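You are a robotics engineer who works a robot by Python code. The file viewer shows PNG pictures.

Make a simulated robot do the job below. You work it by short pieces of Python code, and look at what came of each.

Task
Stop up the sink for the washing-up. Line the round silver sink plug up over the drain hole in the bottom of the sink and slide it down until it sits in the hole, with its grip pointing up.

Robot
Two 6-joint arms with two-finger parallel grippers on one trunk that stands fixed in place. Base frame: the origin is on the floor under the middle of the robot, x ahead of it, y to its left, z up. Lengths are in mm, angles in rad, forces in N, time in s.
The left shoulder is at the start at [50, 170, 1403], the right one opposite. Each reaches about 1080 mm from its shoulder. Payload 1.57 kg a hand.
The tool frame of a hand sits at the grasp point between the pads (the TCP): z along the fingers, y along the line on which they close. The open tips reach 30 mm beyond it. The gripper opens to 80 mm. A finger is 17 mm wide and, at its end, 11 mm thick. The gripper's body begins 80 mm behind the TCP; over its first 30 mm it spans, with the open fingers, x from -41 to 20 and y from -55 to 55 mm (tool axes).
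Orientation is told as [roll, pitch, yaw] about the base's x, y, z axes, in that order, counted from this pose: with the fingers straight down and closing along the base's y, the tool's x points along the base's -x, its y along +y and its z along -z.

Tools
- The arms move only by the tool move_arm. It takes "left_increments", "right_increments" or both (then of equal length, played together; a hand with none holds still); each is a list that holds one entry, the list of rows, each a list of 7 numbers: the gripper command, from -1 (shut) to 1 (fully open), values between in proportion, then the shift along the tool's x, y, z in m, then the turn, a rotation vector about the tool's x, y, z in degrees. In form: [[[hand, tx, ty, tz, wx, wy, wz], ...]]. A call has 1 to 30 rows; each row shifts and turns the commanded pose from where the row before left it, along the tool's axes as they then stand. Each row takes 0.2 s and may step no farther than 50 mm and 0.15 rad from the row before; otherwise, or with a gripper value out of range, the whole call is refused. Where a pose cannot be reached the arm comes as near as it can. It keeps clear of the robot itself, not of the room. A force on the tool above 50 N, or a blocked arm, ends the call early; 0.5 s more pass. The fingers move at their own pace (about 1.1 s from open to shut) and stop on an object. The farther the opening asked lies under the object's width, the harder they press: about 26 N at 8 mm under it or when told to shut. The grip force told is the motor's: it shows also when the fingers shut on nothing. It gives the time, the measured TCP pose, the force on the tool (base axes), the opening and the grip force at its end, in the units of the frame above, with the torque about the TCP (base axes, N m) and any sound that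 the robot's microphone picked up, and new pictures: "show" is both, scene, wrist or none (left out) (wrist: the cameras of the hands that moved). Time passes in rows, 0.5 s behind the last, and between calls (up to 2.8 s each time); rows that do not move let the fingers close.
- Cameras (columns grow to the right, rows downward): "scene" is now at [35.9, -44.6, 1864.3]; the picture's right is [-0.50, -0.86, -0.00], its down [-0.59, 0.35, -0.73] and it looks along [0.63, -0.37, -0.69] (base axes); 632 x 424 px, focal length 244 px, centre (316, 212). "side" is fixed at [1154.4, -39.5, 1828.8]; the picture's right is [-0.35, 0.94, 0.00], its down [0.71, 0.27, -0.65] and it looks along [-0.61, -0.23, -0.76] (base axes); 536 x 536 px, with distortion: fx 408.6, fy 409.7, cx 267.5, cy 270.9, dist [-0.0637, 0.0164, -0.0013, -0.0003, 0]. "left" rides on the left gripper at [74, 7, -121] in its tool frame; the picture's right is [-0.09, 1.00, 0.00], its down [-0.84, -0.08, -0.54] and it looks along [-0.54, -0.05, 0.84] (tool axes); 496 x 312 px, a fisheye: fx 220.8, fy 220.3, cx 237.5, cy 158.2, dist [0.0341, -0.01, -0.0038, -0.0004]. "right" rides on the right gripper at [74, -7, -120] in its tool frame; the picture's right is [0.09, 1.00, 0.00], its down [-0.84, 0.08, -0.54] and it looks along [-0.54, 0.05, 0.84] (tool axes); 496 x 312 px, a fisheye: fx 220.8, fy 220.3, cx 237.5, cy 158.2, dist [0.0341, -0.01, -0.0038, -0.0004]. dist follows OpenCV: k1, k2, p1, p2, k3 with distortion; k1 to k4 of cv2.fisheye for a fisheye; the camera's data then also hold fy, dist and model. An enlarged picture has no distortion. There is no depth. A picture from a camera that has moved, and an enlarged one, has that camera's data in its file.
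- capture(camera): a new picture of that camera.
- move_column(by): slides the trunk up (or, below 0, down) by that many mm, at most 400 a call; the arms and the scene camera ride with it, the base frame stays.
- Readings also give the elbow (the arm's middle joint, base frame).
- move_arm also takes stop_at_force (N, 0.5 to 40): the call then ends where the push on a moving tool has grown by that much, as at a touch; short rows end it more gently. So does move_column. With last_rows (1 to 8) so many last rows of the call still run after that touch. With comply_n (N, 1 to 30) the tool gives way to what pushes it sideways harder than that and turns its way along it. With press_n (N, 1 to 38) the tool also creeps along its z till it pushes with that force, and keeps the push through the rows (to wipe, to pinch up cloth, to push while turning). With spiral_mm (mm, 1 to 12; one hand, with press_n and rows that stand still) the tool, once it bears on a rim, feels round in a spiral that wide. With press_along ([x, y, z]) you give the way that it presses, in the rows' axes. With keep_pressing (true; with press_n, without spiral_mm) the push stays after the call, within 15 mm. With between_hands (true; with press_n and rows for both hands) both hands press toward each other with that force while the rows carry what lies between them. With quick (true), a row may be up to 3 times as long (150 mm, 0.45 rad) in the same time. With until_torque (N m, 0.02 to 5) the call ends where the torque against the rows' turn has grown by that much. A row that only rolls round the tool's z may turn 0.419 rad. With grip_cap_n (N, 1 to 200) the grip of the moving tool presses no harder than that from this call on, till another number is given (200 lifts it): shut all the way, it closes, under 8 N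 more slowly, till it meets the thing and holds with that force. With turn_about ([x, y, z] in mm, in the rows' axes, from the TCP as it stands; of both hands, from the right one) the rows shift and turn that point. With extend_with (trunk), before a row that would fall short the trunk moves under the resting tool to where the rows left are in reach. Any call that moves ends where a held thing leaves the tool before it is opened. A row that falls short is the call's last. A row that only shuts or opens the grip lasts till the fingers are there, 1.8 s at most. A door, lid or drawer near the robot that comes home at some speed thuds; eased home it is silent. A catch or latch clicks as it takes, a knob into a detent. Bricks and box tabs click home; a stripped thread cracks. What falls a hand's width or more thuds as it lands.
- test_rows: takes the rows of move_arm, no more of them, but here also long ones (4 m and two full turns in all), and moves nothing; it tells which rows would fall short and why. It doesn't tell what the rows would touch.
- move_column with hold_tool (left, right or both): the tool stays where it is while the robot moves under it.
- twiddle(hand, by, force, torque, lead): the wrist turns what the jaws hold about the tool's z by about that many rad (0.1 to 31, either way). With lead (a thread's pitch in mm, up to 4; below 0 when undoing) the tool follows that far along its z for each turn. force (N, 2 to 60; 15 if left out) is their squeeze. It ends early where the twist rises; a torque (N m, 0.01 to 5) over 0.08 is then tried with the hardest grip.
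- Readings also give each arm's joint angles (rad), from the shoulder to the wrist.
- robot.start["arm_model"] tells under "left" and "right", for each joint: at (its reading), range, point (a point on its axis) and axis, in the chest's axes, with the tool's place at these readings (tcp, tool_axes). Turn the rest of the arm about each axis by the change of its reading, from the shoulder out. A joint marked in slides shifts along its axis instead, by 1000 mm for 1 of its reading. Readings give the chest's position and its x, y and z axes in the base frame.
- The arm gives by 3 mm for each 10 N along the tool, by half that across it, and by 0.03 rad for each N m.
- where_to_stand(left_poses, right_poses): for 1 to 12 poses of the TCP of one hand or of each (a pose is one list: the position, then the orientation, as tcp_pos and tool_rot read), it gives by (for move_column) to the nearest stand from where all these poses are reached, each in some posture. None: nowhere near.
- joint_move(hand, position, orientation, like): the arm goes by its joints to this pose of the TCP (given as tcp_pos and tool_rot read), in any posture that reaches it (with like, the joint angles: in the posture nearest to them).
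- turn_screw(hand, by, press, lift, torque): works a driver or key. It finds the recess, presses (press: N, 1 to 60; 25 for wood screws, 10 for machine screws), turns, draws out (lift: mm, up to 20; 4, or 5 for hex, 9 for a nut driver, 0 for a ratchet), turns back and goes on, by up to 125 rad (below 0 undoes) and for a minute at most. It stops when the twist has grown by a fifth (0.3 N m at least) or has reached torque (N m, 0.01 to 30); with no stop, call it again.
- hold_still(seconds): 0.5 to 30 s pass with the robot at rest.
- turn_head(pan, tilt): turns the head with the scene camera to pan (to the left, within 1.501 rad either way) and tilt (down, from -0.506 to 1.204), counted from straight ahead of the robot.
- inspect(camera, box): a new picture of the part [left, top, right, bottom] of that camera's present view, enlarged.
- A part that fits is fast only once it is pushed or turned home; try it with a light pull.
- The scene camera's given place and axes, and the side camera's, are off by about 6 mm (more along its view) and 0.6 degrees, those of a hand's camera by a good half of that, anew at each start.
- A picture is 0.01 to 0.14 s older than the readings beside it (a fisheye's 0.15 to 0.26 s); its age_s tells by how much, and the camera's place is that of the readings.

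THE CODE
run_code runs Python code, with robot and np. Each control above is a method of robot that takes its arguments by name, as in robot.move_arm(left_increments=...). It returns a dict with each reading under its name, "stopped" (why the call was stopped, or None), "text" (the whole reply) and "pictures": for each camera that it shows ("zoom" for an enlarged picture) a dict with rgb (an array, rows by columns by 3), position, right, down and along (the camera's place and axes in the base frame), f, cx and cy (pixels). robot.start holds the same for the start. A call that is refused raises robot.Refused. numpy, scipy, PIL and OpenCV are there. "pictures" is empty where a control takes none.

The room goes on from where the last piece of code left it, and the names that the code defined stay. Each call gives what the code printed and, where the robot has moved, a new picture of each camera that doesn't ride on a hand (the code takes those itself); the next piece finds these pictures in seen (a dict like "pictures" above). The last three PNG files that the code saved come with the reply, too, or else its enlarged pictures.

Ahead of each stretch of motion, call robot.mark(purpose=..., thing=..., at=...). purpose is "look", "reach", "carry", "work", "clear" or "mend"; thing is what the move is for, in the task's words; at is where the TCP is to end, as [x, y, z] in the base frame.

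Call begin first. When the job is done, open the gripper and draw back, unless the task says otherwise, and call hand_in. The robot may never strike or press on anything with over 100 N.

Request:
begin()

```text
The code runs in /workdir/runs/start0.
time_s: 0.0
left_tcp_pos: [792.1, 169.1, 1182.0]
left_tool_rot: [-0.001, 0.0, -0.001]
left_contact_force: [-0.2, -0.6, 0.5]
left_torque: [0.01, 0.0, -0.03]
left_width: 79.9
left_gripper_force: 0.0
left_joint angles: [0.0, 0.0, 0.157, 0.185, 0.0, -1.571, 0.0]
left_elbow: [692.5, 171.4, 1403.4]
right_tcp_pos: [450.5, -492.7, 1182.1]
right_tool_rot: [-0.001, 0.0, 0.001]
right_contact_force: [0.3, 0.2, -0.8]
right_torque: [-0.03, -0.04, -0.03]
right_width: 80.0
right_gripper_force: 0.1
right_joint angles: [0.675, 0.0, 0.061, 0.054, 0.0, -1.571, -0.677]
right_elbow: [373.0, -431.6, 1404.2]
trunk travel left (down, up): [-908.0, 62.0]
chest position: [0.8, 0.1, 1402.8]
chest axes: [[1.0, 0.0002, -0.0005], [-0.0002, 1.0, 0.0004], [0.0005, -0.0004, 1.0]]
head pan, tilt: [-0.527, 0.757]
at 0 s; pictures: scene, side
```

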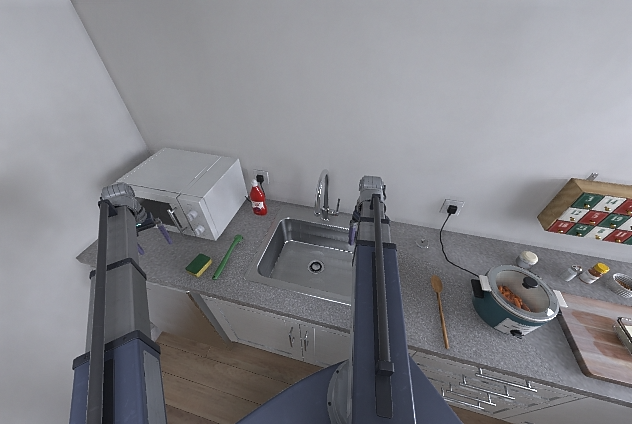

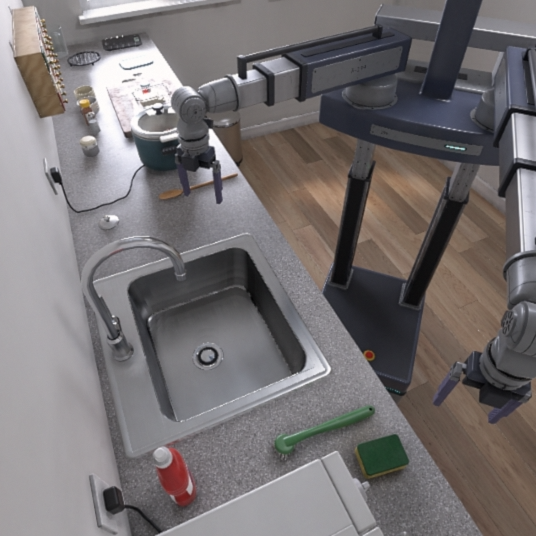

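```python
from PIL import Image
import json
print(robot.start.keys())
print(robot.start['arm_model'])
for k,v in robot.start['pictures'].items():
    print(k,{a:b for a,b in v.items() if a!='rgb'})
def save(p,name,s=1):
    im=Image.fromarray(np.asarray(p['rgb']).astype(np.uint8))
    if s!=1: im=im.resize((int(im.width*s),int(im.height*s)),Image.LANCZOS)
    im.save(name)
z1=robot.inspect(camera='scene',box=[402,226,442,260])['pictures']['zoom']
z2=robot.inspect(camera='side',box=[85,198,133,246])['pictures']['zoom']
z3=robot.inspect(camera='side',box=[178,326,238,386])['pictures']['zoom']
z4=robot.inspect(camera='scene',box=[296,250,336,284])['pictures']['zoom']
for z in (z1,z2,z3,z4): print(z['rgb'].shape,{a:b for a,b in z.items() if a!='rgb'})
save(z1,'z1.png');save(z2,'z2.png');save(z3,'z3.png')
```

```text
dict_keys(['stopped', 'text', 'time_s', 'left_tcp_pos', 'left_tool_rot', 'left_contact_force', 'left_torque', 'left_width', 'left_gripper_force', 'left_joint angles', 'left_elbow', 'right_tcp_pos', 'right_tool_rot', 'right_contact_force', 'right_torque', 'right_width', 'right_gripper_force', 'right_joint angles', 'right_elbow', 'trunk travel left (down, up)', 'chest position', 'chest axes', 'head pan, tilt', 'pictures', 'arm_model'])
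{'left': {'at': [0.0, 0.0, 0.15673, 0.18588, 0.0, -1.57097, 0.0], 'range': [[-1.8675, 1.8675], [0.0, 0.0], [0.0, 0.24435], [0.0, 0.24435], [-2.86234, 2.86234], [-2.00713, 2.00713], [-3.00197, 3.00197]], 'point': [[49.4, 170.6, -109.4], [49.3, 170.6, 0.6], [486.1, 170.6, 0.8], [691.9, 170.6, 0.9], [691.9, 170.6, 0.9], [791.9, 170.6, 1.0], [791.9, 170.6, -64.0]], 'axis': [[-0.0005, 0.0004, 1.0], [0.0, 0.0, 0.0], [1.0, 0.0, 0.0005], [1.0, 0.0, 0.0005], [-1.0, 0.0, -0.0005], [0.0, -1.0, 0.0004], [-0.0004, 0.0004, 1.0]], 'slides': [False, False, True, True, False, False, False], 'tcp': [792.0, 170.5, -219.0], 'tool_axes': [[-1.0, 0.0, -0.0004], [0.0, 1.0, -0.0004], [0.0004, -0.0004, -1.0]]}, 'right': {'at': [0.67632, 0.0, 0.06056, 0.05323, 0.0, -1.5708, -0.67649], 'range': [[-1.8675, 1.8675], [0.0, 0.0], [0.0, 0.24435], [0.0, 0.24435], [-2.86234, 2.86234], [-2.00713, 2.00713], [-3.00197, 3.00197]], 'point': [[49.4, -169.4, -109.2], [49.3, -169.4, 0.8], [314.9, -382.5, 1.0], [372.0, -428.4, 1.1], [372.0, -428.4, 1.1], [450.0, -491.0, 1.1], [450.1, -491.0, -63.9]], 'axis': [[0.0005, -0.0004, -1.0], [0.0, 0.0, 0.0], [0.7799, -0.6259, 0.0007], [0.7799, -0.6259, 0.0007], [0.7799, -0.6259, 0.0007], [-0.6259, -0.7799, 0.0001], [0.0005, -0.0005, -1.0]], 'slides': [False, False, True, True, False, False, False], 'tcp': [450.1, -491.1, -218.9], 'tool_axes': [[-1.0, -0.0002, -0.0005], [-0.0002, 1.0, -0.0005], [0.0005, -0.0005, -1.0]]}}
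scene {'position': array([  35.9,  -44.6, 1864.3]), 'right': array([-5.032e-01, -8.642e-01, -1.000e-04]), 'down': array([-0.5941,  0.3461, -0.7261]), 'along': array([ 0.6275, -0.3653, -0.6876]), 'f': 244.3, 'cx': 316.0, 'cy': 212.0, 'age_s': 0.021}
right {'position': array([ 378.5, -498.5, 1301.6]), 'right': array([-9.240e-02,  9.957e-01,  1.000e-04]), 'down': array([0.8376, 0.0777, 0.5409]), 'along': array([ 0.5385,  0.05  , -0.8411]), 'f': 220.8, 'cx': 237.5, 'cy': 158.2, 'fy': 220.3, 'dist': array([ 0.0341, -0.01  , -0.0038, -0.0004]), 'model': 'fisheye', 'age_s': 0.209}
left {'position': array([ 720.1,  176.6, 1302.7]), 'right': array([9.060e-02, 9.959e-01, 8.000e-04]), 'down': array([ 0.837 , -0.0766,  0.5418]), 'along': array([ 0.5396, -0.0484, -0.8405]), 'f': 220.8, 'cx': 237.5, 'cy': 158.2, 'fy': 220.3, 'dist': array([ 0.0341, -0.01  , -0.0038, -0.0004]), 'model': 'fisheye', 'age_s': 0.247}
side {'position': array([1154.4,  -39.5, 1828.8]), 'right': array([-0.3531,  0.9356,  0.    ]), 'down': array([ 0.7117,  0.2686, -0.6491]), 'along': array([-0.6073, -0.2292, -0.7607]), 'f': 408.6, 'cx': 267.5, 'cy': 270.9, 'fy': 409.7, 'dist': array([-0.0637,  0.0164, -0.0013, -0.0003,  0.    ]), 'model': 'radial', 'age_s': 0.019}
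(424, 632, 3) {'position': array([  35.9,  -44.6, 1864.3]), 'right': array([-5.032e-01, -8.642e-01, -1.000e-04]), 'down': array([-0.5941,  0.3461, -0.7261]), 'along': array([ 0.6275, -0.3653, -0.6876]), 'f': 3047.1, 'cx': -1005.9, 'cy': -174.6, 'age_s': 0.021}
(536, 536, 3) {'position': array([1154.4,  -39.5, 1828.8]), 'right': array([-0.3531,  0.9356,  0.    ]), 'down': array([ 0.7117,  0.2686, -0.6491]), 'along': array([-0.6073, -0.2292, -0.7607]), 'f': 4414.2, 'cx': 1998.3, 'cy': 799.8, 'age_s': 0.019}
(536, 536, 3) {'position': array([1154.4,  -39.5, 1828.8]), 'right': array([-0.3531,  0.9356,  0.    ]), 'down': array([ 0.7117,  0.2686, -0.6491]), 'along': array([-0.6073, -0.2292, -0.7607]), 'f': 3601.5, 'cx': 795.7, 'cy': -485.3, 'age_s': 0.019}
(424, 632, 3) {'position': array([  35.9,  -44.6, 1864.3]), 'right': array([-5.032e-01, -8.642e-01, -1.000e-04]), 'down': array([-0.5941,  0.3461, -0.7261]), 'along': array([ 0.6275, -0.3653, -0.6876]), 'f': 3047.1, 'cx': 316.0, 'cy': -473.9, 'age_s': 0.021}
at 0 s; pictures: z1.png, z2.png, z3.png
```

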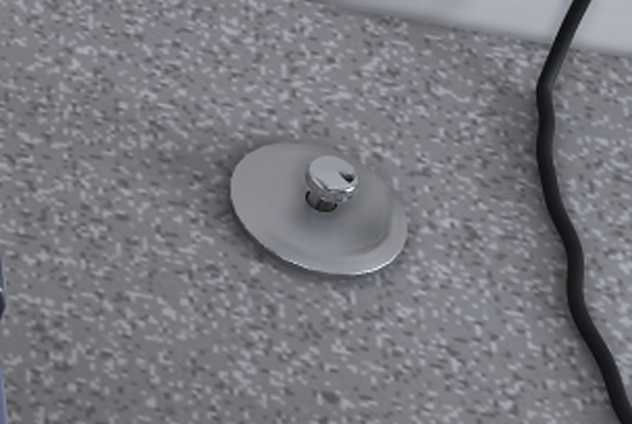

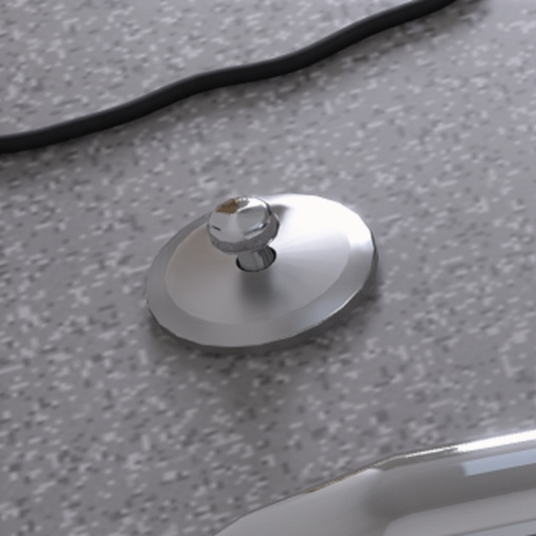

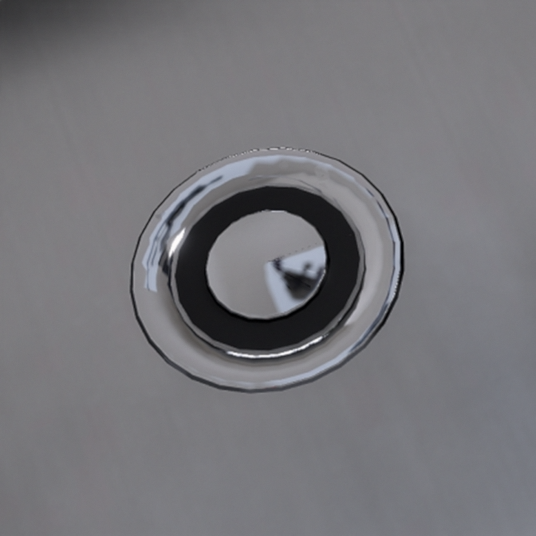

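```python
import cv2
def ray(p,u,v):
    f=p['f'];fy=p.get('fy',f)
    if 'dist' in p:
        K=np.array([[f,0,p['cx']],[0,fy,p['cy']],[0,0,1.]])
        pt=np.array([[[u,v]]],float)
        if p['model']=='fisheye': x,y=cv2.fisheye.undistortPoints(pt,K,np.array(p['dist'],float))[0,0]
        else: x,y=cv2.undistortPoints(pt,K,np.array(p['dist'],float))[0,0]
    else: x,y=(u-p['cx'])/f,(v-p['cy'])/fy
    d=x*np.array(p['right'])+y*np.array(p['down'])+np.array(p['along'])
    return np.array(p['position'],float),d/np.linalg.norm(d)
def tri(*rs):
    A=np.zeros((3,3));b=np.zeros(3)
    for o,d in rs:
        M=np.eye(3)-np.outer(d,d);A+=M;b+=M@o
    X=np.linalg.solve(A,b)
    return X,[np.linalg.norm(np.cross(X-o,d)) for o,d in rs]
def atz(p,u,v,z):
    o,d=ray(p,u,v);return o+d*(z-o[2])/d[2]
def proj(p,X):
    X=np.atleast_2d(X)-np.array(p['position'])
    c=np.stack([X@np.array(p[k]) for k in('right','down','along')],1)
    f=p['f'];fy=p.get('fy',f)
    K=np.array([[f,0,p['cx']],[0,fy,p['cy']],[0,0,1.]])
    if 'dist' in p:
        if p['model']=='fisheye': return cv2.fisheye.projectPoints(c[None],np.zeros(3),np.zeros(3),K,np.array(p['dist'],float))[0][0]
        return cv2.projectPoints(c,np.zeros(3),np.zeros(3),K,np.array(p['dist'],float))[0][:,0]
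    return np.stack([c[:,0]/c[:,2]*f+p['cx'],c[:,1]/c[:,2]*fy+p['cy']],1)
np.set_printoptions(precision=3,suppress=True)
print('knob top',tri(ray(z1,332,172),ray(z2,241,217)))
print('stem base',tri(ray(z1,321,199),ray(z2,256,258)))
print('disc',tri(ray(z1,319,207),ray(z2,261,270)))
save(z4,'z4.png')
save(robot.start['pictures']['right'],'r0.png',2)
z5=robot.inspect(camera='side',box=[60,200,340,480])['pictures']['zoom']
save(z5,'z5.png',1.7)
```

```text
knob top (array([ 431.561, -864.525,  961.801]), [np.float64(4.853265262601273), np.float64(4.853265262601388)])
stem base (array([ 431.424, -865.35 ,  945.298]), [np.float64(4.888020104585445), np.float64(4.8880201045850855)])
disc (array([ 431.108, -865.816,  940.276]), [np.float64(5.096924951538926), np.float64(5.096924951538887)])
at 0 s; pictures: z4.png, r0.png, z5.png
```

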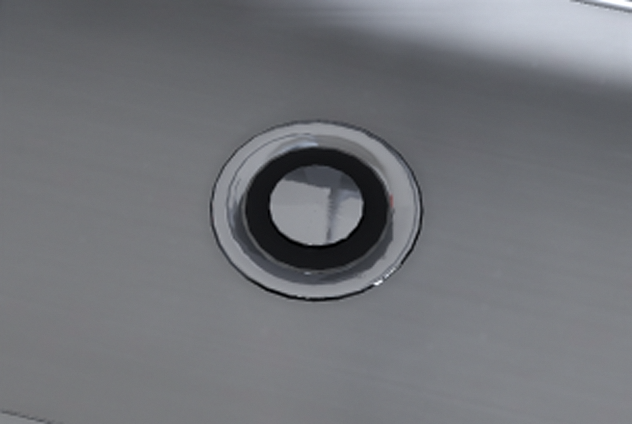

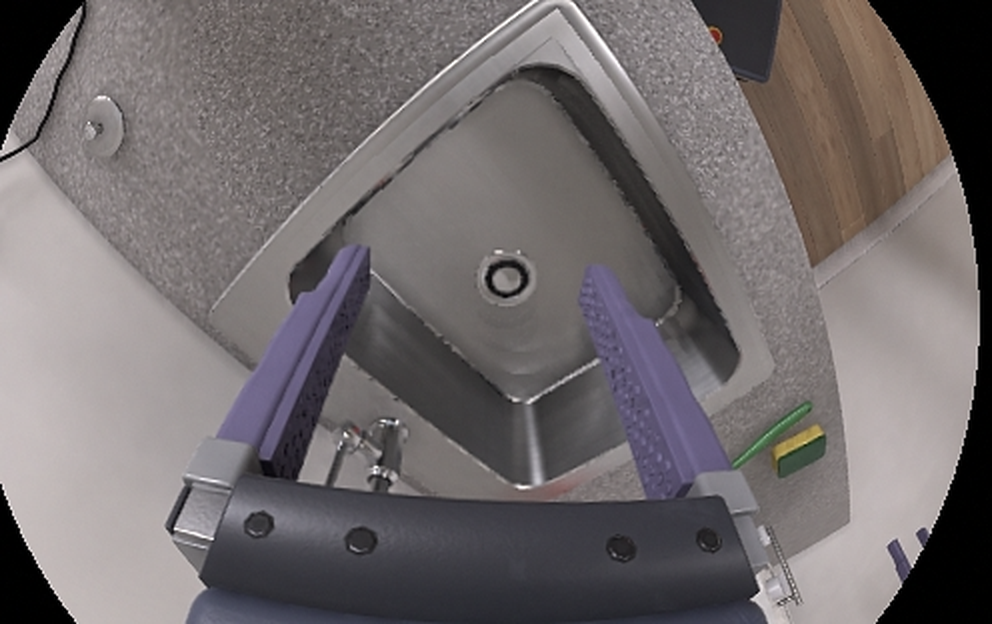

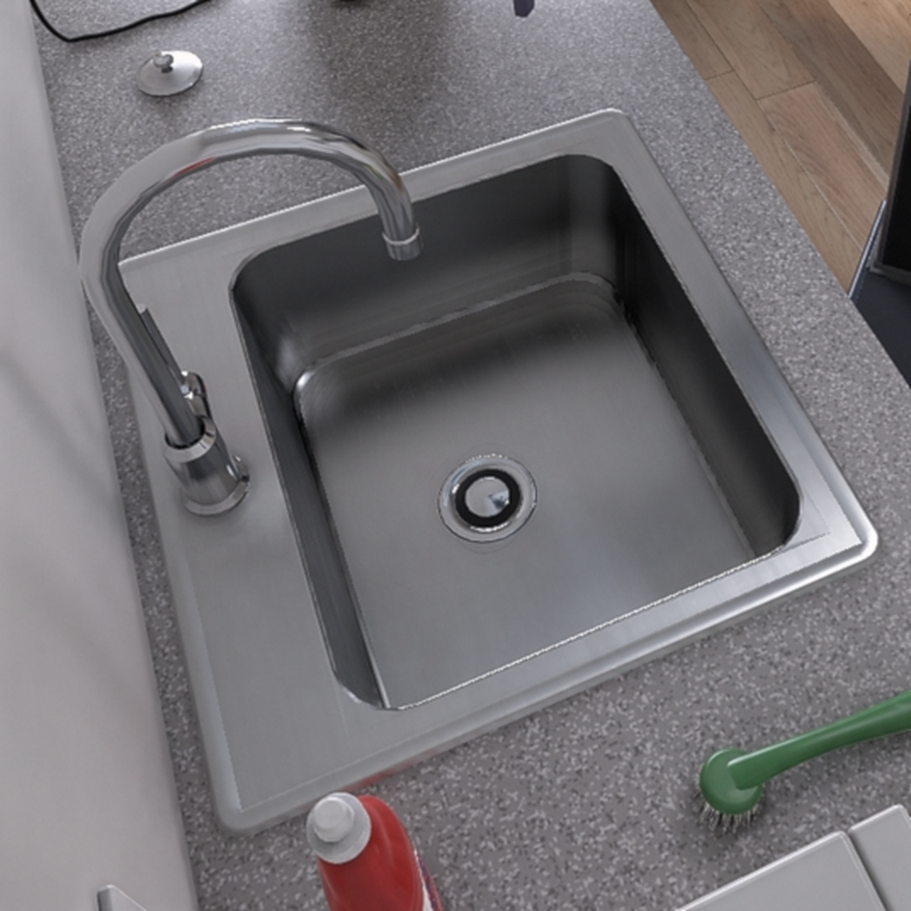

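```python
r1=robot.inspect(camera='right',box=[28,42,76,84])['pictures']['zoom']
r2=robot.inspect(camera='right',box=[228,118,278,160])['pictures']['zoom']
s5=robot.inspect(camera='scene',box=[236,160,396,310])['pictures']['zoom']
for z in (r1,r2,s5): print(z['rgb'].shape,{a:b for a,b in z.items() if a!='rgb'})
save(r1,'r1.png',2);save(r2,'r2.png',2);save(s5,'s5.png',2)
print('drain',tri(ray(z3,267,269),ray(z4,316.5,210)))
print('inner',tri(ray(z3,266.5,264),ray(z4,316.5,205)))
```

```text
(496, 496, 3) {'position': array([ 378.5, -498.5, 1301.6]), 'right': array([-0.092,  0.996,  0.   ]), 'down': array([0.838, 0.078, 0.541]), 'along': array([ 0.538,  0.05 , -0.841]), 'f': 756.1, 'cx': 1192.3, 'cy': 739.7, 'age_s': 0.209}
(496, 496, 3) {'position': array([ 378.5, -498.5, 1301.6]), 'right': array([-0.092,  0.996,  0.   ]), 'down': array([0.838, 0.078, 0.541]), 'along': array([ 0.538,  0.05 , -0.841]), 'f': 1850.3, 'cx': 114.5, 'cy': 412.6, 'age_s': 0.209}
(424, 632, 3) {'position': array([  35.9,  -44.6, 1864.3]), 'right': array([-0.503, -0.864, -0.   ]), 'down': array([-0.594,  0.346, -0.726]), 'along': array([ 0.627, -0.365, -0.688]), 'f': 690.7, 'cx': 316.0, 'cy': 147.0, 'age_s': 0.021}
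drain (array([ 672.517, -411.419,  766.927]), [np.float64(4.207178919784057), np.float64(4.207178919784334)])
inner (array([ 672.535, -411.291,  770.535]), [np.float64(4.355234524704425), np.float64(4.3552345247044135)])
at 0 s; pictures: r1.png, r2.png, s5.png
```

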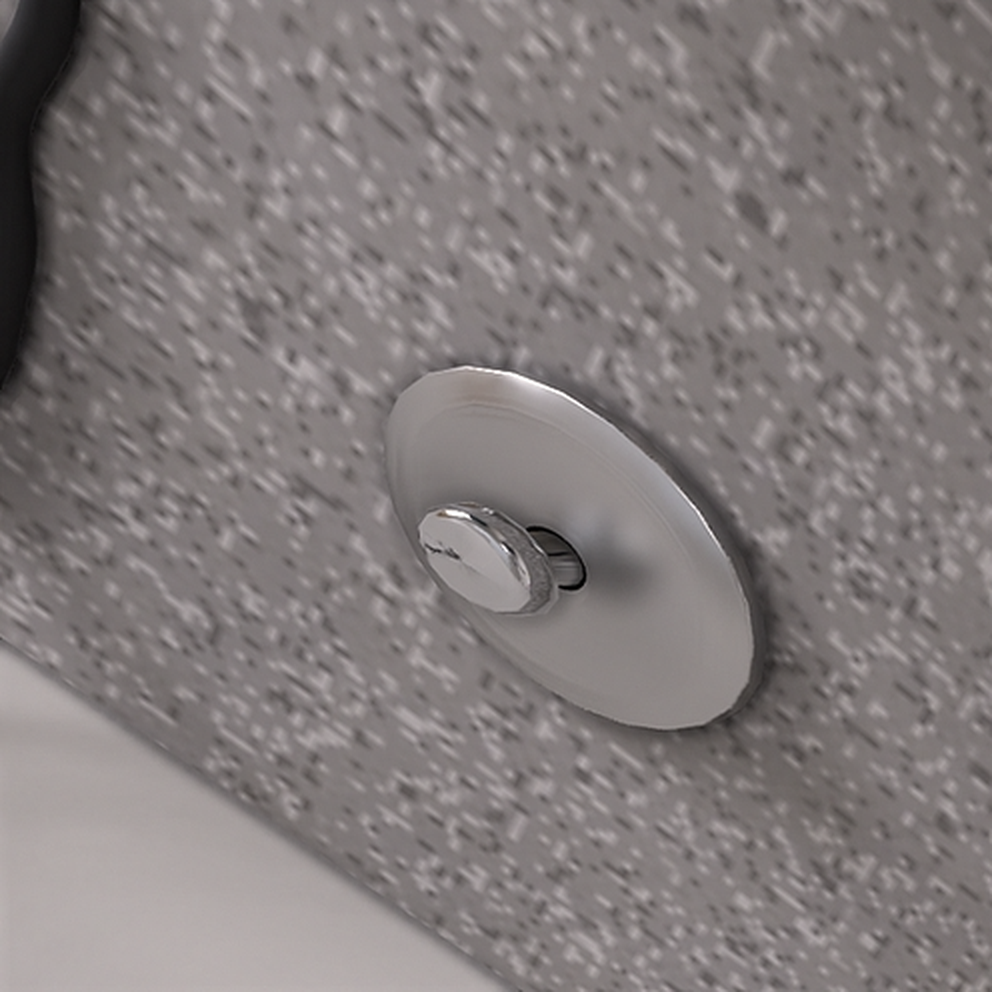

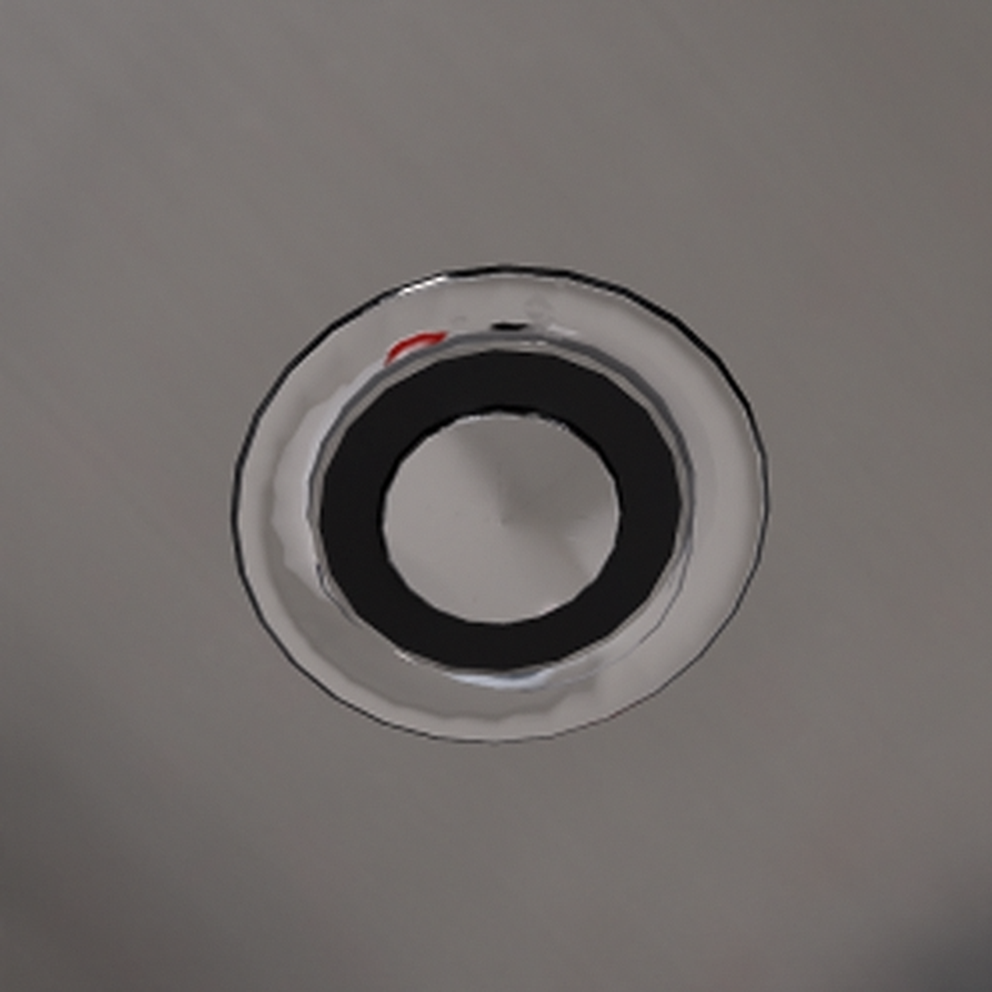

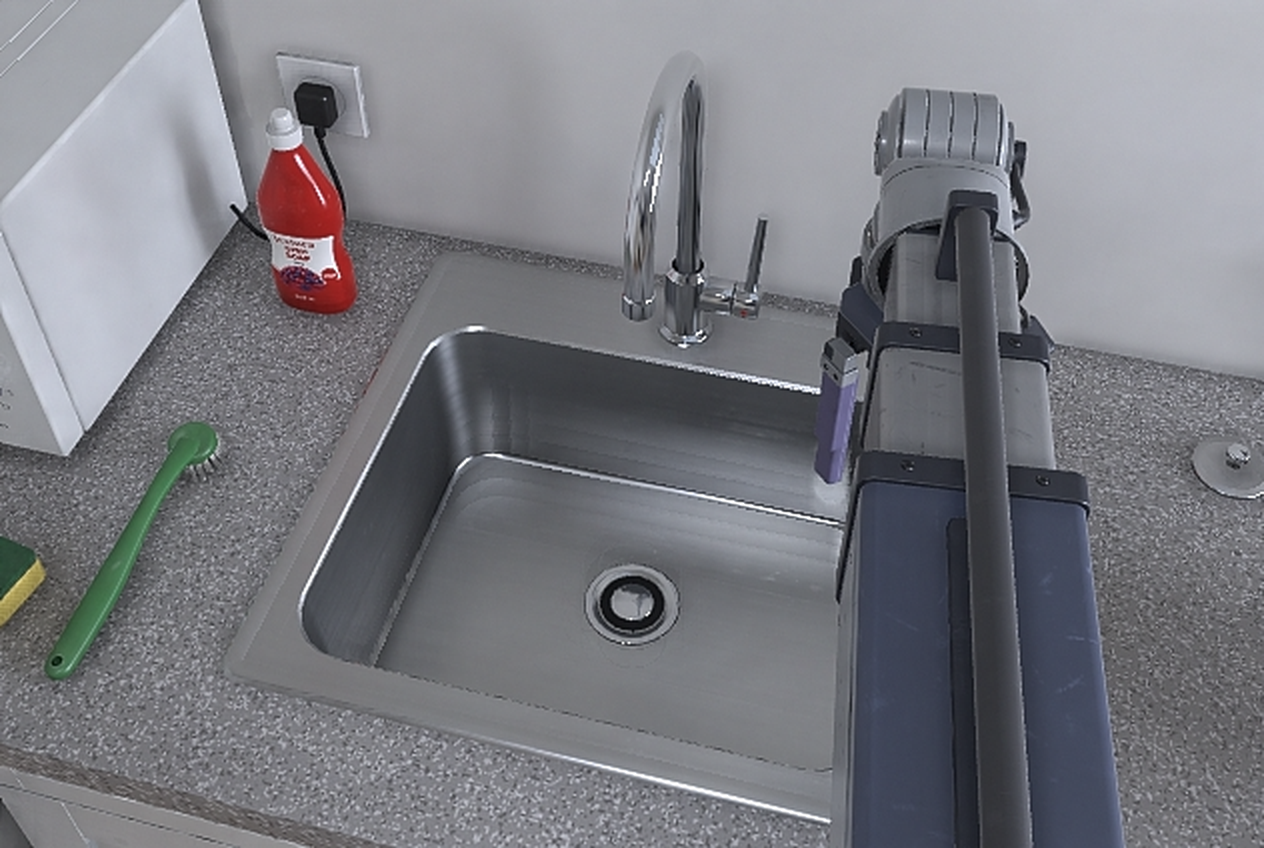

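```python
sc=robot.start['pictures']['scene'];sd=robot.start['pictures']['side'];rw=robot.start['pictures']['right'];lw=robot.start['pictures']['left']
def h(u,s): return (u+0.5)/s-0.5
R1=lambda u,v:ray(r1,h(u,2),h(v,2)); R2=lambda u,v:ray(r2,h(u,2),h(v,2))
S5=lambda u,v:ray(s5,h(u,2),h(v,2)); Z5=lambda u,v:ray(z5,h(u,1.7),h(v,1.7))
print('knob',tri(ray(z1,332,172),ray(z2,241,217),R1(472,562)))
print('disc',tri(ray(z1,319,207),ray(z2,261,270),R1(568,548)))
print('drain',tri(ray(z3,267,269),ray(z4,316.5,210),R2(500,504)))
print('spout tip',tri(S5(638,312),Z5(404,250)))
print('tap base',tri(S5(685,335),Z5(216,490)))
print('tap top of base',tri(S5(686,268),Z5(190,438)))
print('lever tip',tri(S5(763,216),Z5(141,306)))
print('sink corner FL',tri(S5(228,672),Z5(876,548)))
print('sink corner BL',tri(S5(444,254),Z5(230,832)))
print('bottle cap',tri(S5(282,115),Z5(335,815)))
zc=925
def az(r,z): o,d=r; return o+d*(z-o[2])/d[2]
for n,uv in dict(FR=(620,108),BR=(110,262),iFR=(605,150),iBR=(222,262),iFL=(815,535),iBL=(350,725),wall1=(45,90),wall2=(195,900),edge1=(650,0),edge2=(905,385)).items(): print(n,az(Z5(*uv),zc))
for uv in [(145,35),(240,172),(325,293),(390,395),(480,535)]: print('edge side',atz(sd,*uv,zc))
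for uv in [(77,258),(150,281),(200,292),(340,329),(500,370)]: print('edge scene',atz(sc,*uv,zc))
save(lw,'l0.png',2)
z6=robot.inspect(camera='side',box=[150,0,536,300])['pictures']['zoom'];save(z6,'z6.png',2)
s6=robot.inspect(camera='scene',box=[60,140,260,340])['pictures']['zoom'];save(s6,'s6.png',2)
```

```text
knob (array([ 427.596, -866.56 ,  959.46 ]), [np.float64(6.890732094339224), np.float64(5.021655926349891), np.float64(6.0586192050254155)])
disc (array([ 426.653, -868.166,  937.843]), [np.float64(7.307222847202806), np.float64(5.5479147762347845), np.float64(6.84542827956224)])
drain (array([ 669.527, -419.04 ,  753.429]), [np.float64(7.728510963202496), np.float64(10.080806194343563), np.float64(10.100738643320408)])
spout tip (array([ 683.714, -424.124, 1132.49 ]), [np.float64(2.7821118741628443), np.float64(2.7821118741628914)])
tap base (array([ 814.393, -554.32 ,  929.614]), [np.float64(1.632748790281916), np.float64(1.6327487902818252)])
tap top of base (array([ 815.955, -551.526, 1013.589]), [np.float64(4.302994504952918), np.float64(4.302994504953113)])
lever tip (array([ 767.959, -598.486, 1091.24 ]), [np.float64(3.404404078825805), np.float64(3.4044040788261447)])
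sink corner FL (array([681.179, -60.614, 930.827]), [np.float64(2.598424833736222), np.float64(2.598424833736221)])
sink corner BL (array([1026.64 , -399.985,  938.316]), [np.float64(2.3359091971250683), np.float64(2.3359091971252237)])
bottle cap (array([1032.243, -270.227, 1153.19 ]), [np.float64(3.1694515427730057), np.float64(3.1694515427730137)])
FR [ 305.313 -421.298  925.   ]
BR [ 650.343 -775.296  925.   ]
iFR [ 364.265 -412.8    925.   ]
iBR [ 614.771 -681.044  925.   ]
iFL [ 684.129 -104.576  925.   ]
iBL [ 935.869 -364.316  925.   ]
wall1 [ 486.691 -975.557  925.   ]
wall2 [1067.555 -400.743  925.   ]
edge1 [ 139.315 -454.38   925.   ]
edge2 [526.48  -73.826 925.   ]
edge side [-1037.995 -1649.99    925.   ]
edge side [  22.642 -574.685  925.   ]
edge side [ 451.841 -133.528  925.   ]
edge side [687.336  89.75  925.   ]
edge side [912.938 306.834 925.   ]
edge scene [1184.544  576.858  925.   ]
edge scene [879.453 291.79  925.   ]
edge scene [717.932 116.173 925.   ]
edge scene [ 302.207 -302.656  925.   ]
edge scene [ -74.263 -687.71   925.   ]
at 0 s; pictures: l0.png, z6.png, s6.png
```

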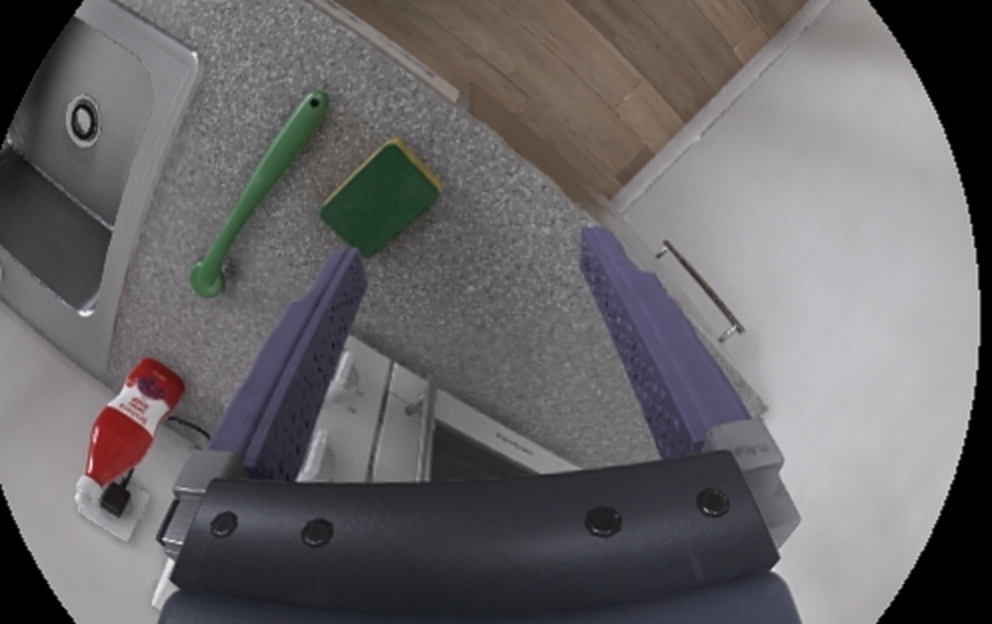

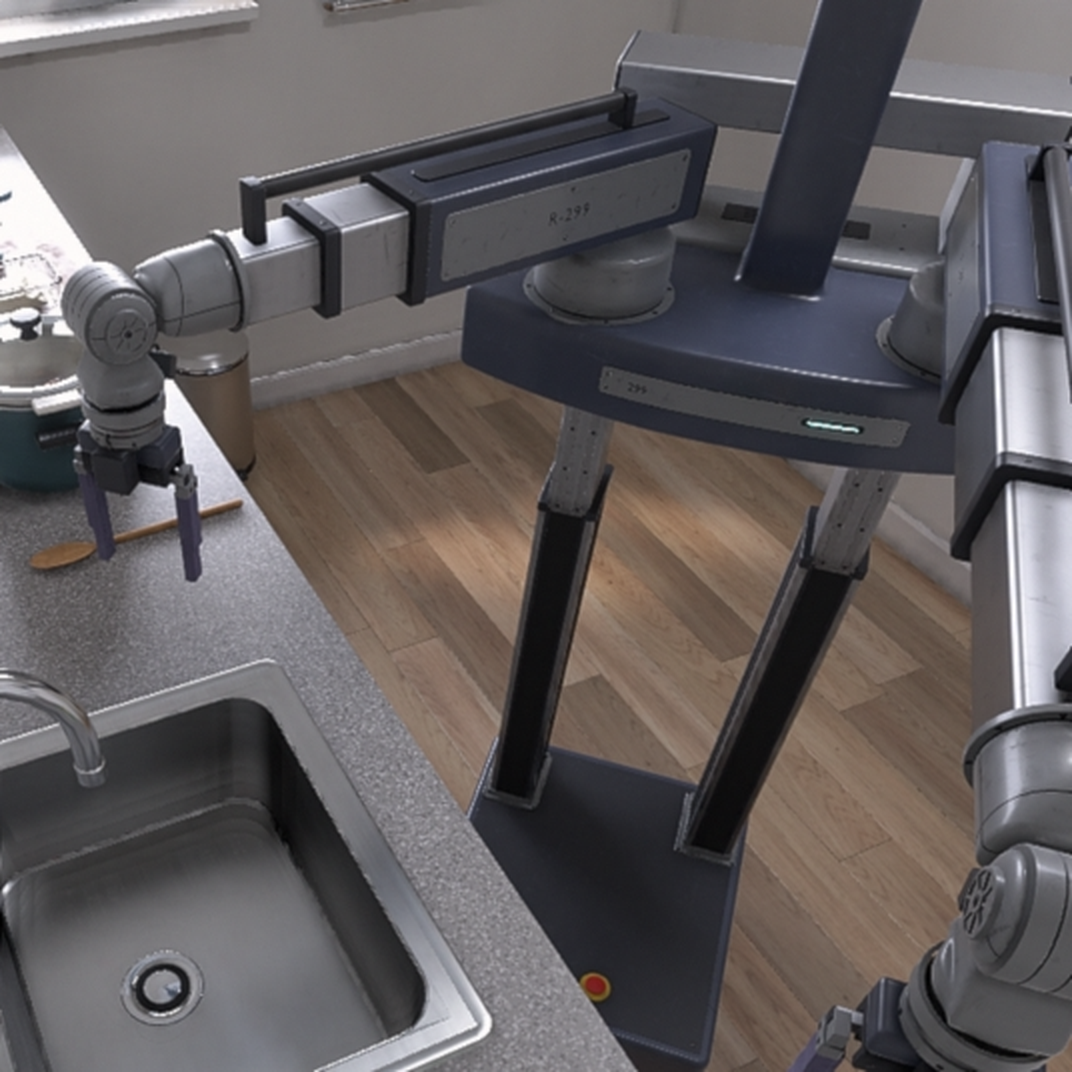

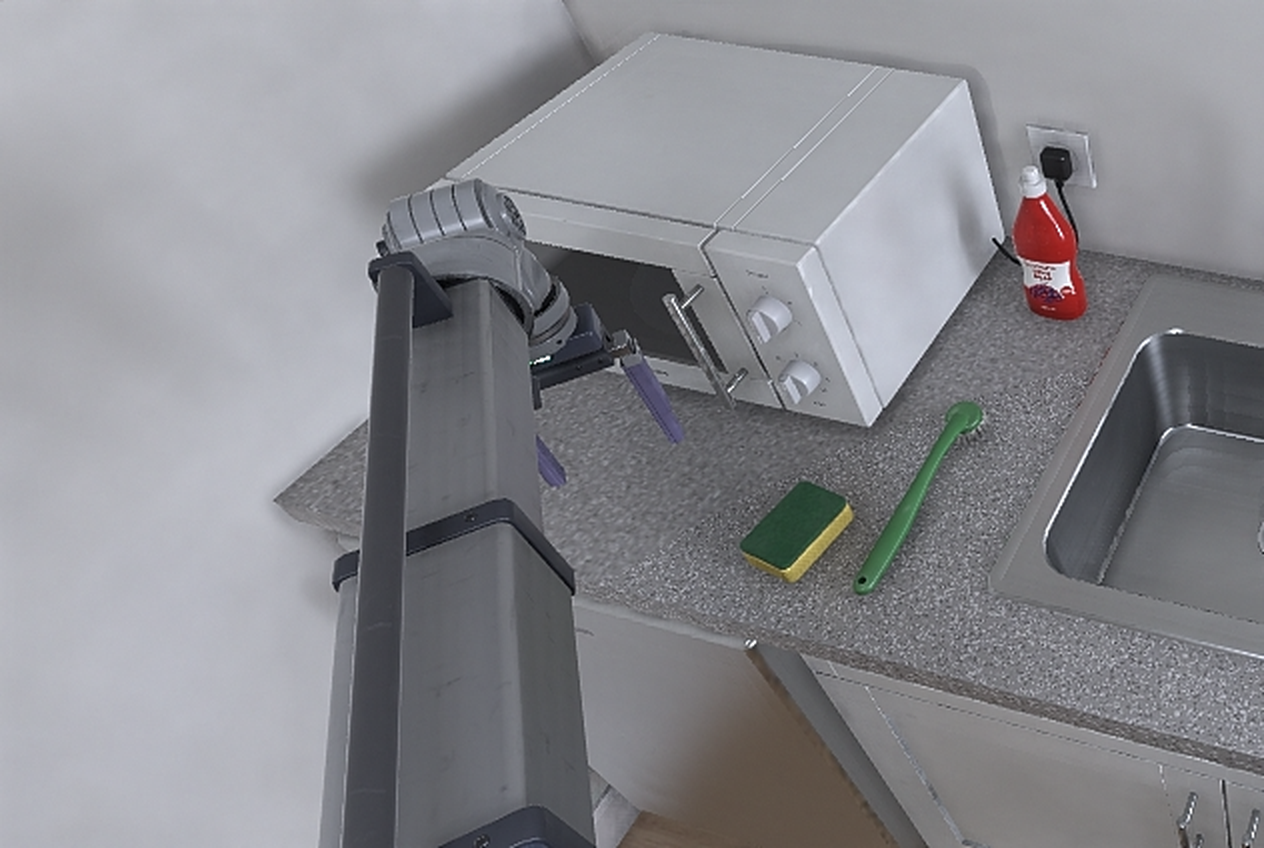

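```python
l1=robot.inspect(camera='left',box=[22,40,62,80])['pictures']['zoom'];save(l1,'l1.png',2)
z7=robot.inspect(camera='side',box=[186,334,230,378])['pictures']['zoom'];save(z7,'z7.png',2)
z8=robot.inspect(camera='side',box=[30,80,230,280])['pictures']['zoom'];save(z8,'z8.png',2)
for z in (l1,z7): print(z['rgb'].shape,{a:b for a,b in z.items() if a!='rgb'})
print('cooker knob',tri(ray(sc,530,282),ray(sd,158,107)))
print('wall plug',tri(ray(sc,452,209),ray(sd,56,174)))
```

```text
(496, 496, 3) {'position': array([ 720.1,  176.6, 1302.7]), 'right': array([0.091, 0.996, 0.001]), 'down': array([ 0.837, -0.077,  0.542]), 'along': array([ 0.54 , -0.048, -0.841]), 'f': 773.1, 'cx': 1307.8, 'cy': 788.6, 'age_s': 0.247}
(536, 536, 3) {'position': array([1154.4,  -39.5, 1828.8]), 'right': array([-0.353,  0.936,  0.   ]), 'down': array([ 0.712,  0.269, -0.649]), 'along': array([-0.607, -0.229, -0.761]), 'f': 4909.3, 'cx': 986.8, 'cy': -758.2, 'age_s': 0.019}
cooker knob (array([  49.009, -860.699, 1143.961]), [np.float64(4.41354847397451), np.float64(4.41354847397471)])
wall plug (array([ 434.731, -998.724, 1097.516]), [np.float64(4.282192211864625), np.float64(4.282192211864526)])
at 0 s; pictures: l1.png, z7.png, z8.png
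```

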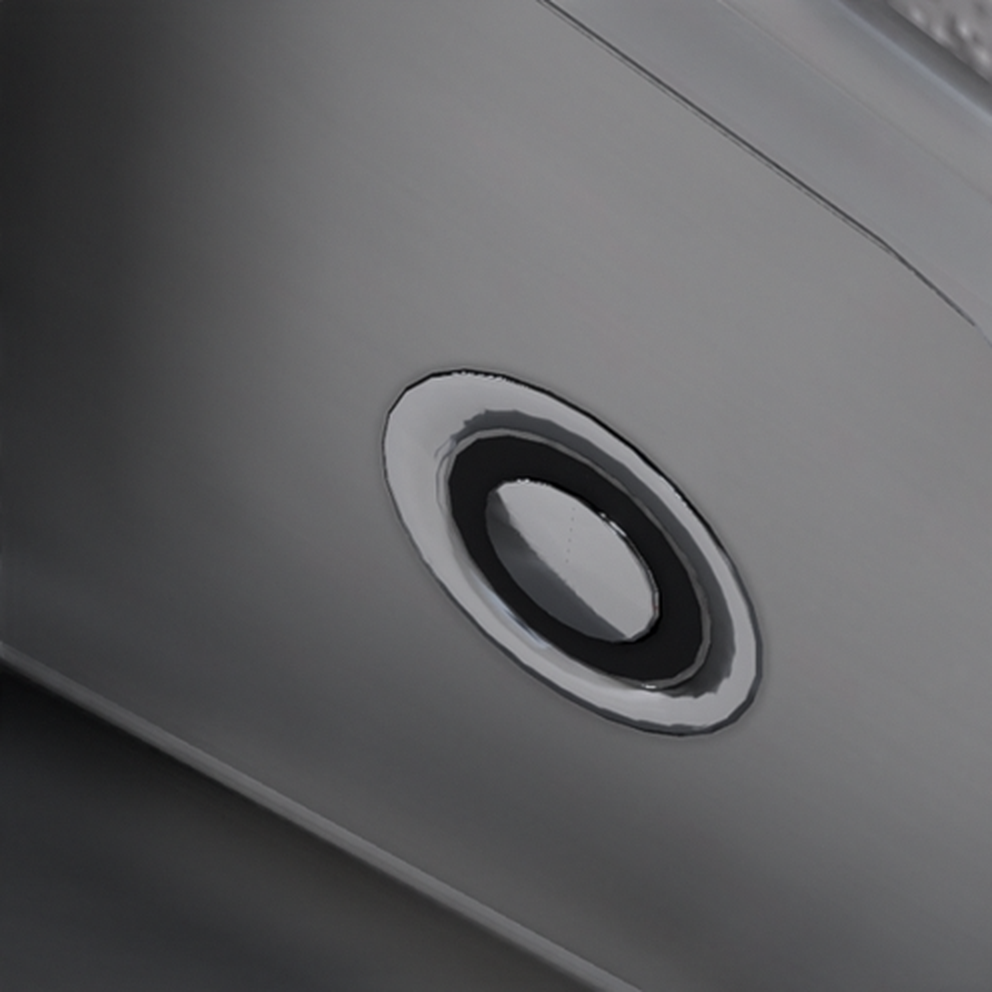

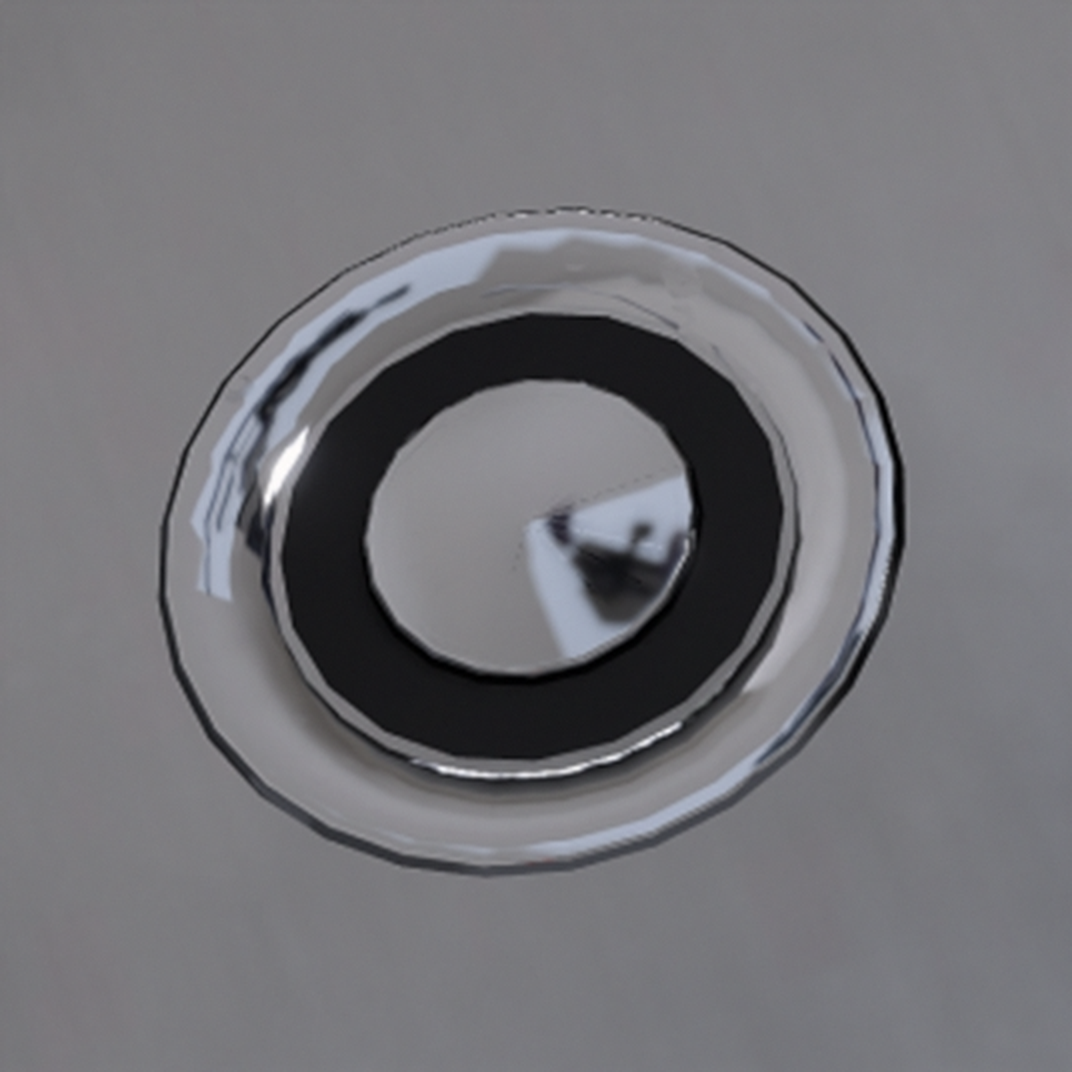

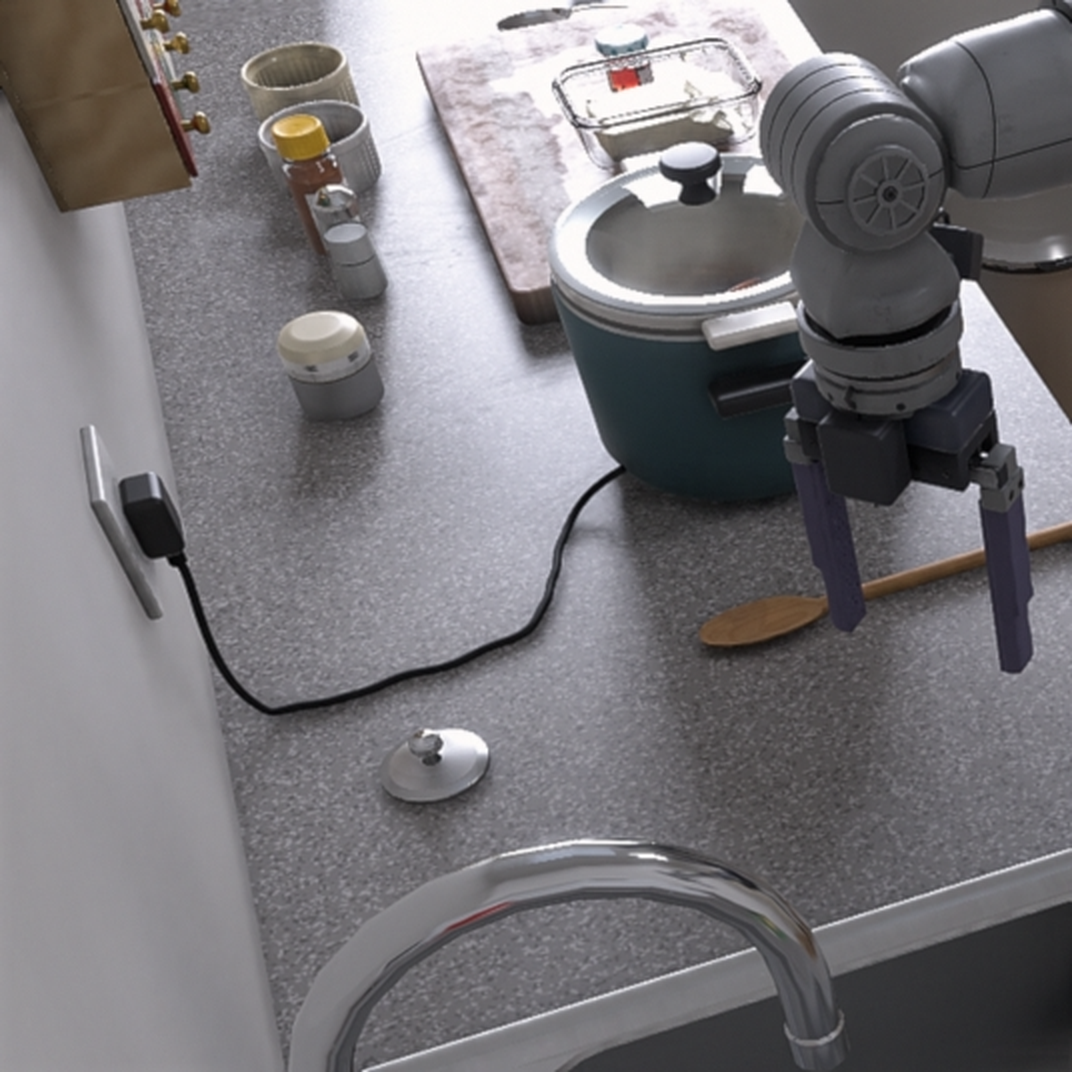

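```python
from scipy.spatial.transform import Rotation as Rot
from scipy.optimize import least_squares
def circ(p,pts,z,s=1):
    P=np.array([atz(p,h(u,s),h(v,s),z)[:2] for u,v in pts])
    r=least_squares(lambda x:np.linalg.norm(P-x[:2],axis=1)-x[2],[*P.mean(0),30])
    return r.x,np.abs(r.fun).max()
L1=lambda u,v:ray(l1,h(u,2),h(v,2))
print('drain4',tri(ray(z3,267,269),ray(z4,316.5,210),R2(500,504),L1(573,553)))
print('drain hands',tri(R2(500,504),L1(573,553)))
print('flange side',circ(z7,[(160,560),(215,385),(345,268),(560,208),(730,245),(850,340),(904,500),(800,755),(575,870),(400,868),(265,805)],757,2))
print('black side',circ(z7,[(283,560),(380,378),(545,313),(735,378),(781,500),(720,672),(500,760),(345,700)],759,2))
print('cap side',circ(z7,[(367,545),(430,420),(540,380),(665,420),(695,510),(630,636),(510,675),(400,625)],761,2))
print('flange right',circ(r2,[(231,510),(280,355),(380,290),(505,265),(680,320),(770,500),(720,650),(495,743),(285,660)],757,2))
print('plug right',circ(r1,[(386,440),(430,372),(500,371),(620,425),(720,545),(752,650),(675,729),(560,700),(470,625)],938,2))
print('plug scene',circ(z1,[(230,190),(250,150),(290,141),(385,178),(407,225),(380,269),(340,274),(260,243)],938))
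R0=np.diag([-1.,1,-1])
def Rof(rpy): return Rot.from_euler('xyz',rpy).as_matrix()@R0
def mkrows(p0,R_0,ps,Rs,gs):
    rows=[];p=np.array(p0,float);R=R_0
    for q,Q,g in zip(ps,Rs,gs):
        t=R.T@(np.array(q)-p)/1000;w=Rot.from_matrix(R.T@Q).as_rotvec(degrees=True)
        rows.append([float(g),*map(float,t),*map(float,w)]);p=np.array(q,float);R=Q
    return rows
st=robot.start
for dz in (20,50,100,200):
    print(dz,robot.test_rows(right_increments=[[[1,0,0,dz/1000,0,0,0]]])['text'])
print(robot.test_rows(right_increments=[[[1,0,0,.02,0,0,0]]*8],left_increments=[[[1,0.03,0,.02,0,0,0]]*8])['text'])
print(robot.where_to_stand(right_poses=[[427,-867,975,0,0,-0.8]])['text'])
print(robot.where_to_stand(right_poses=[[670,-415,795,0,0,-0.8]])['text'])
```

```text
drain4 (array([ 665.922, -418.673,  757.2  ]), [np.float64(8.018229023978005), np.float64(11.384518810196873), np.float64(9.933188379438892), np.float64(7.045725091502971)])
drain hands (array([ 659.908, -426.141,  753.25 ]), [np.float64(1.917439005583593), np.float64(1.9174390055835522)])
flange side (array([ 668.025, -410.893,   45.524]), np.float64(0.5905421739595127))
black side (array([ 668.479, -409.858,   30.367]), np.float64(0.6162786101853932))
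cap side (array([ 668.455, -409.968,   20.018]), np.float64(0.5545713193259303))
flange right (array([ 661.724, -427.251,   45.231]), np.float64(1.4203562010764017))
plug right (array([ 421.618, -868.087,   31.872]), np.float64(0.8276869145010615))
plug scene (array([ 434.091, -874.791,   33.518]), np.float64(0.652680306101864))
20 right hand would fall short: row 1 (row 1: the arm can't take that pose from this posture; short by 20.0 mm and 0.0 rad; no clear posture reaches the last pose from here; with extend_with the robot looks for a place from which the rows are in reach)
50 right hand would fall short: row 1 (row 1: the arm can't take that pose from this posture; short by 50.0 mm and 0.0 rad; the last pose is in reach with the trunk moved by -50.0 mm; with extend_with the robot looks for a place from which the rows are in reach)
100 right hand would fall short: row 1 (row 1: the arm can't take that pose from this posture; short by 100.0 mm and 0.0 rad; the last pose is in reach with the trunk moved by -100.0 mm; with extend_with the robot looks for a place from which the rows are in reach)
200 right hand would fall short: row 1 (row 1: the arm can't take that pose from this posture; short by 200.0 mm and 0.0 rad; the last pose is in reach with the trunk moved by -200.0 mm; with extend_with the robot looks for a place from which the rows are in reach)
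left hand would fall short: row 1, 2, 3, 4, 5, 6, 7, 8 (row 1: the arm can't take that pose from this posture; short by 35.0 mm and 0.0 rad; no clear posture reaches the last pose from here; with extend_with the robot looks for a place from which the rows are in reach)
right hand would fall short: row 1, 2, 3, 4, 5, 6, 7, 8 (row 1: the arm can't take that pose from this posture; short by 20.0 mm and 0.0 rad; no clear posture reaches the last pose from here; with extend_with the robot looks for a place from which the rows are in reach)
by: None
by: None
at 0 s; pictures: scene, side
```

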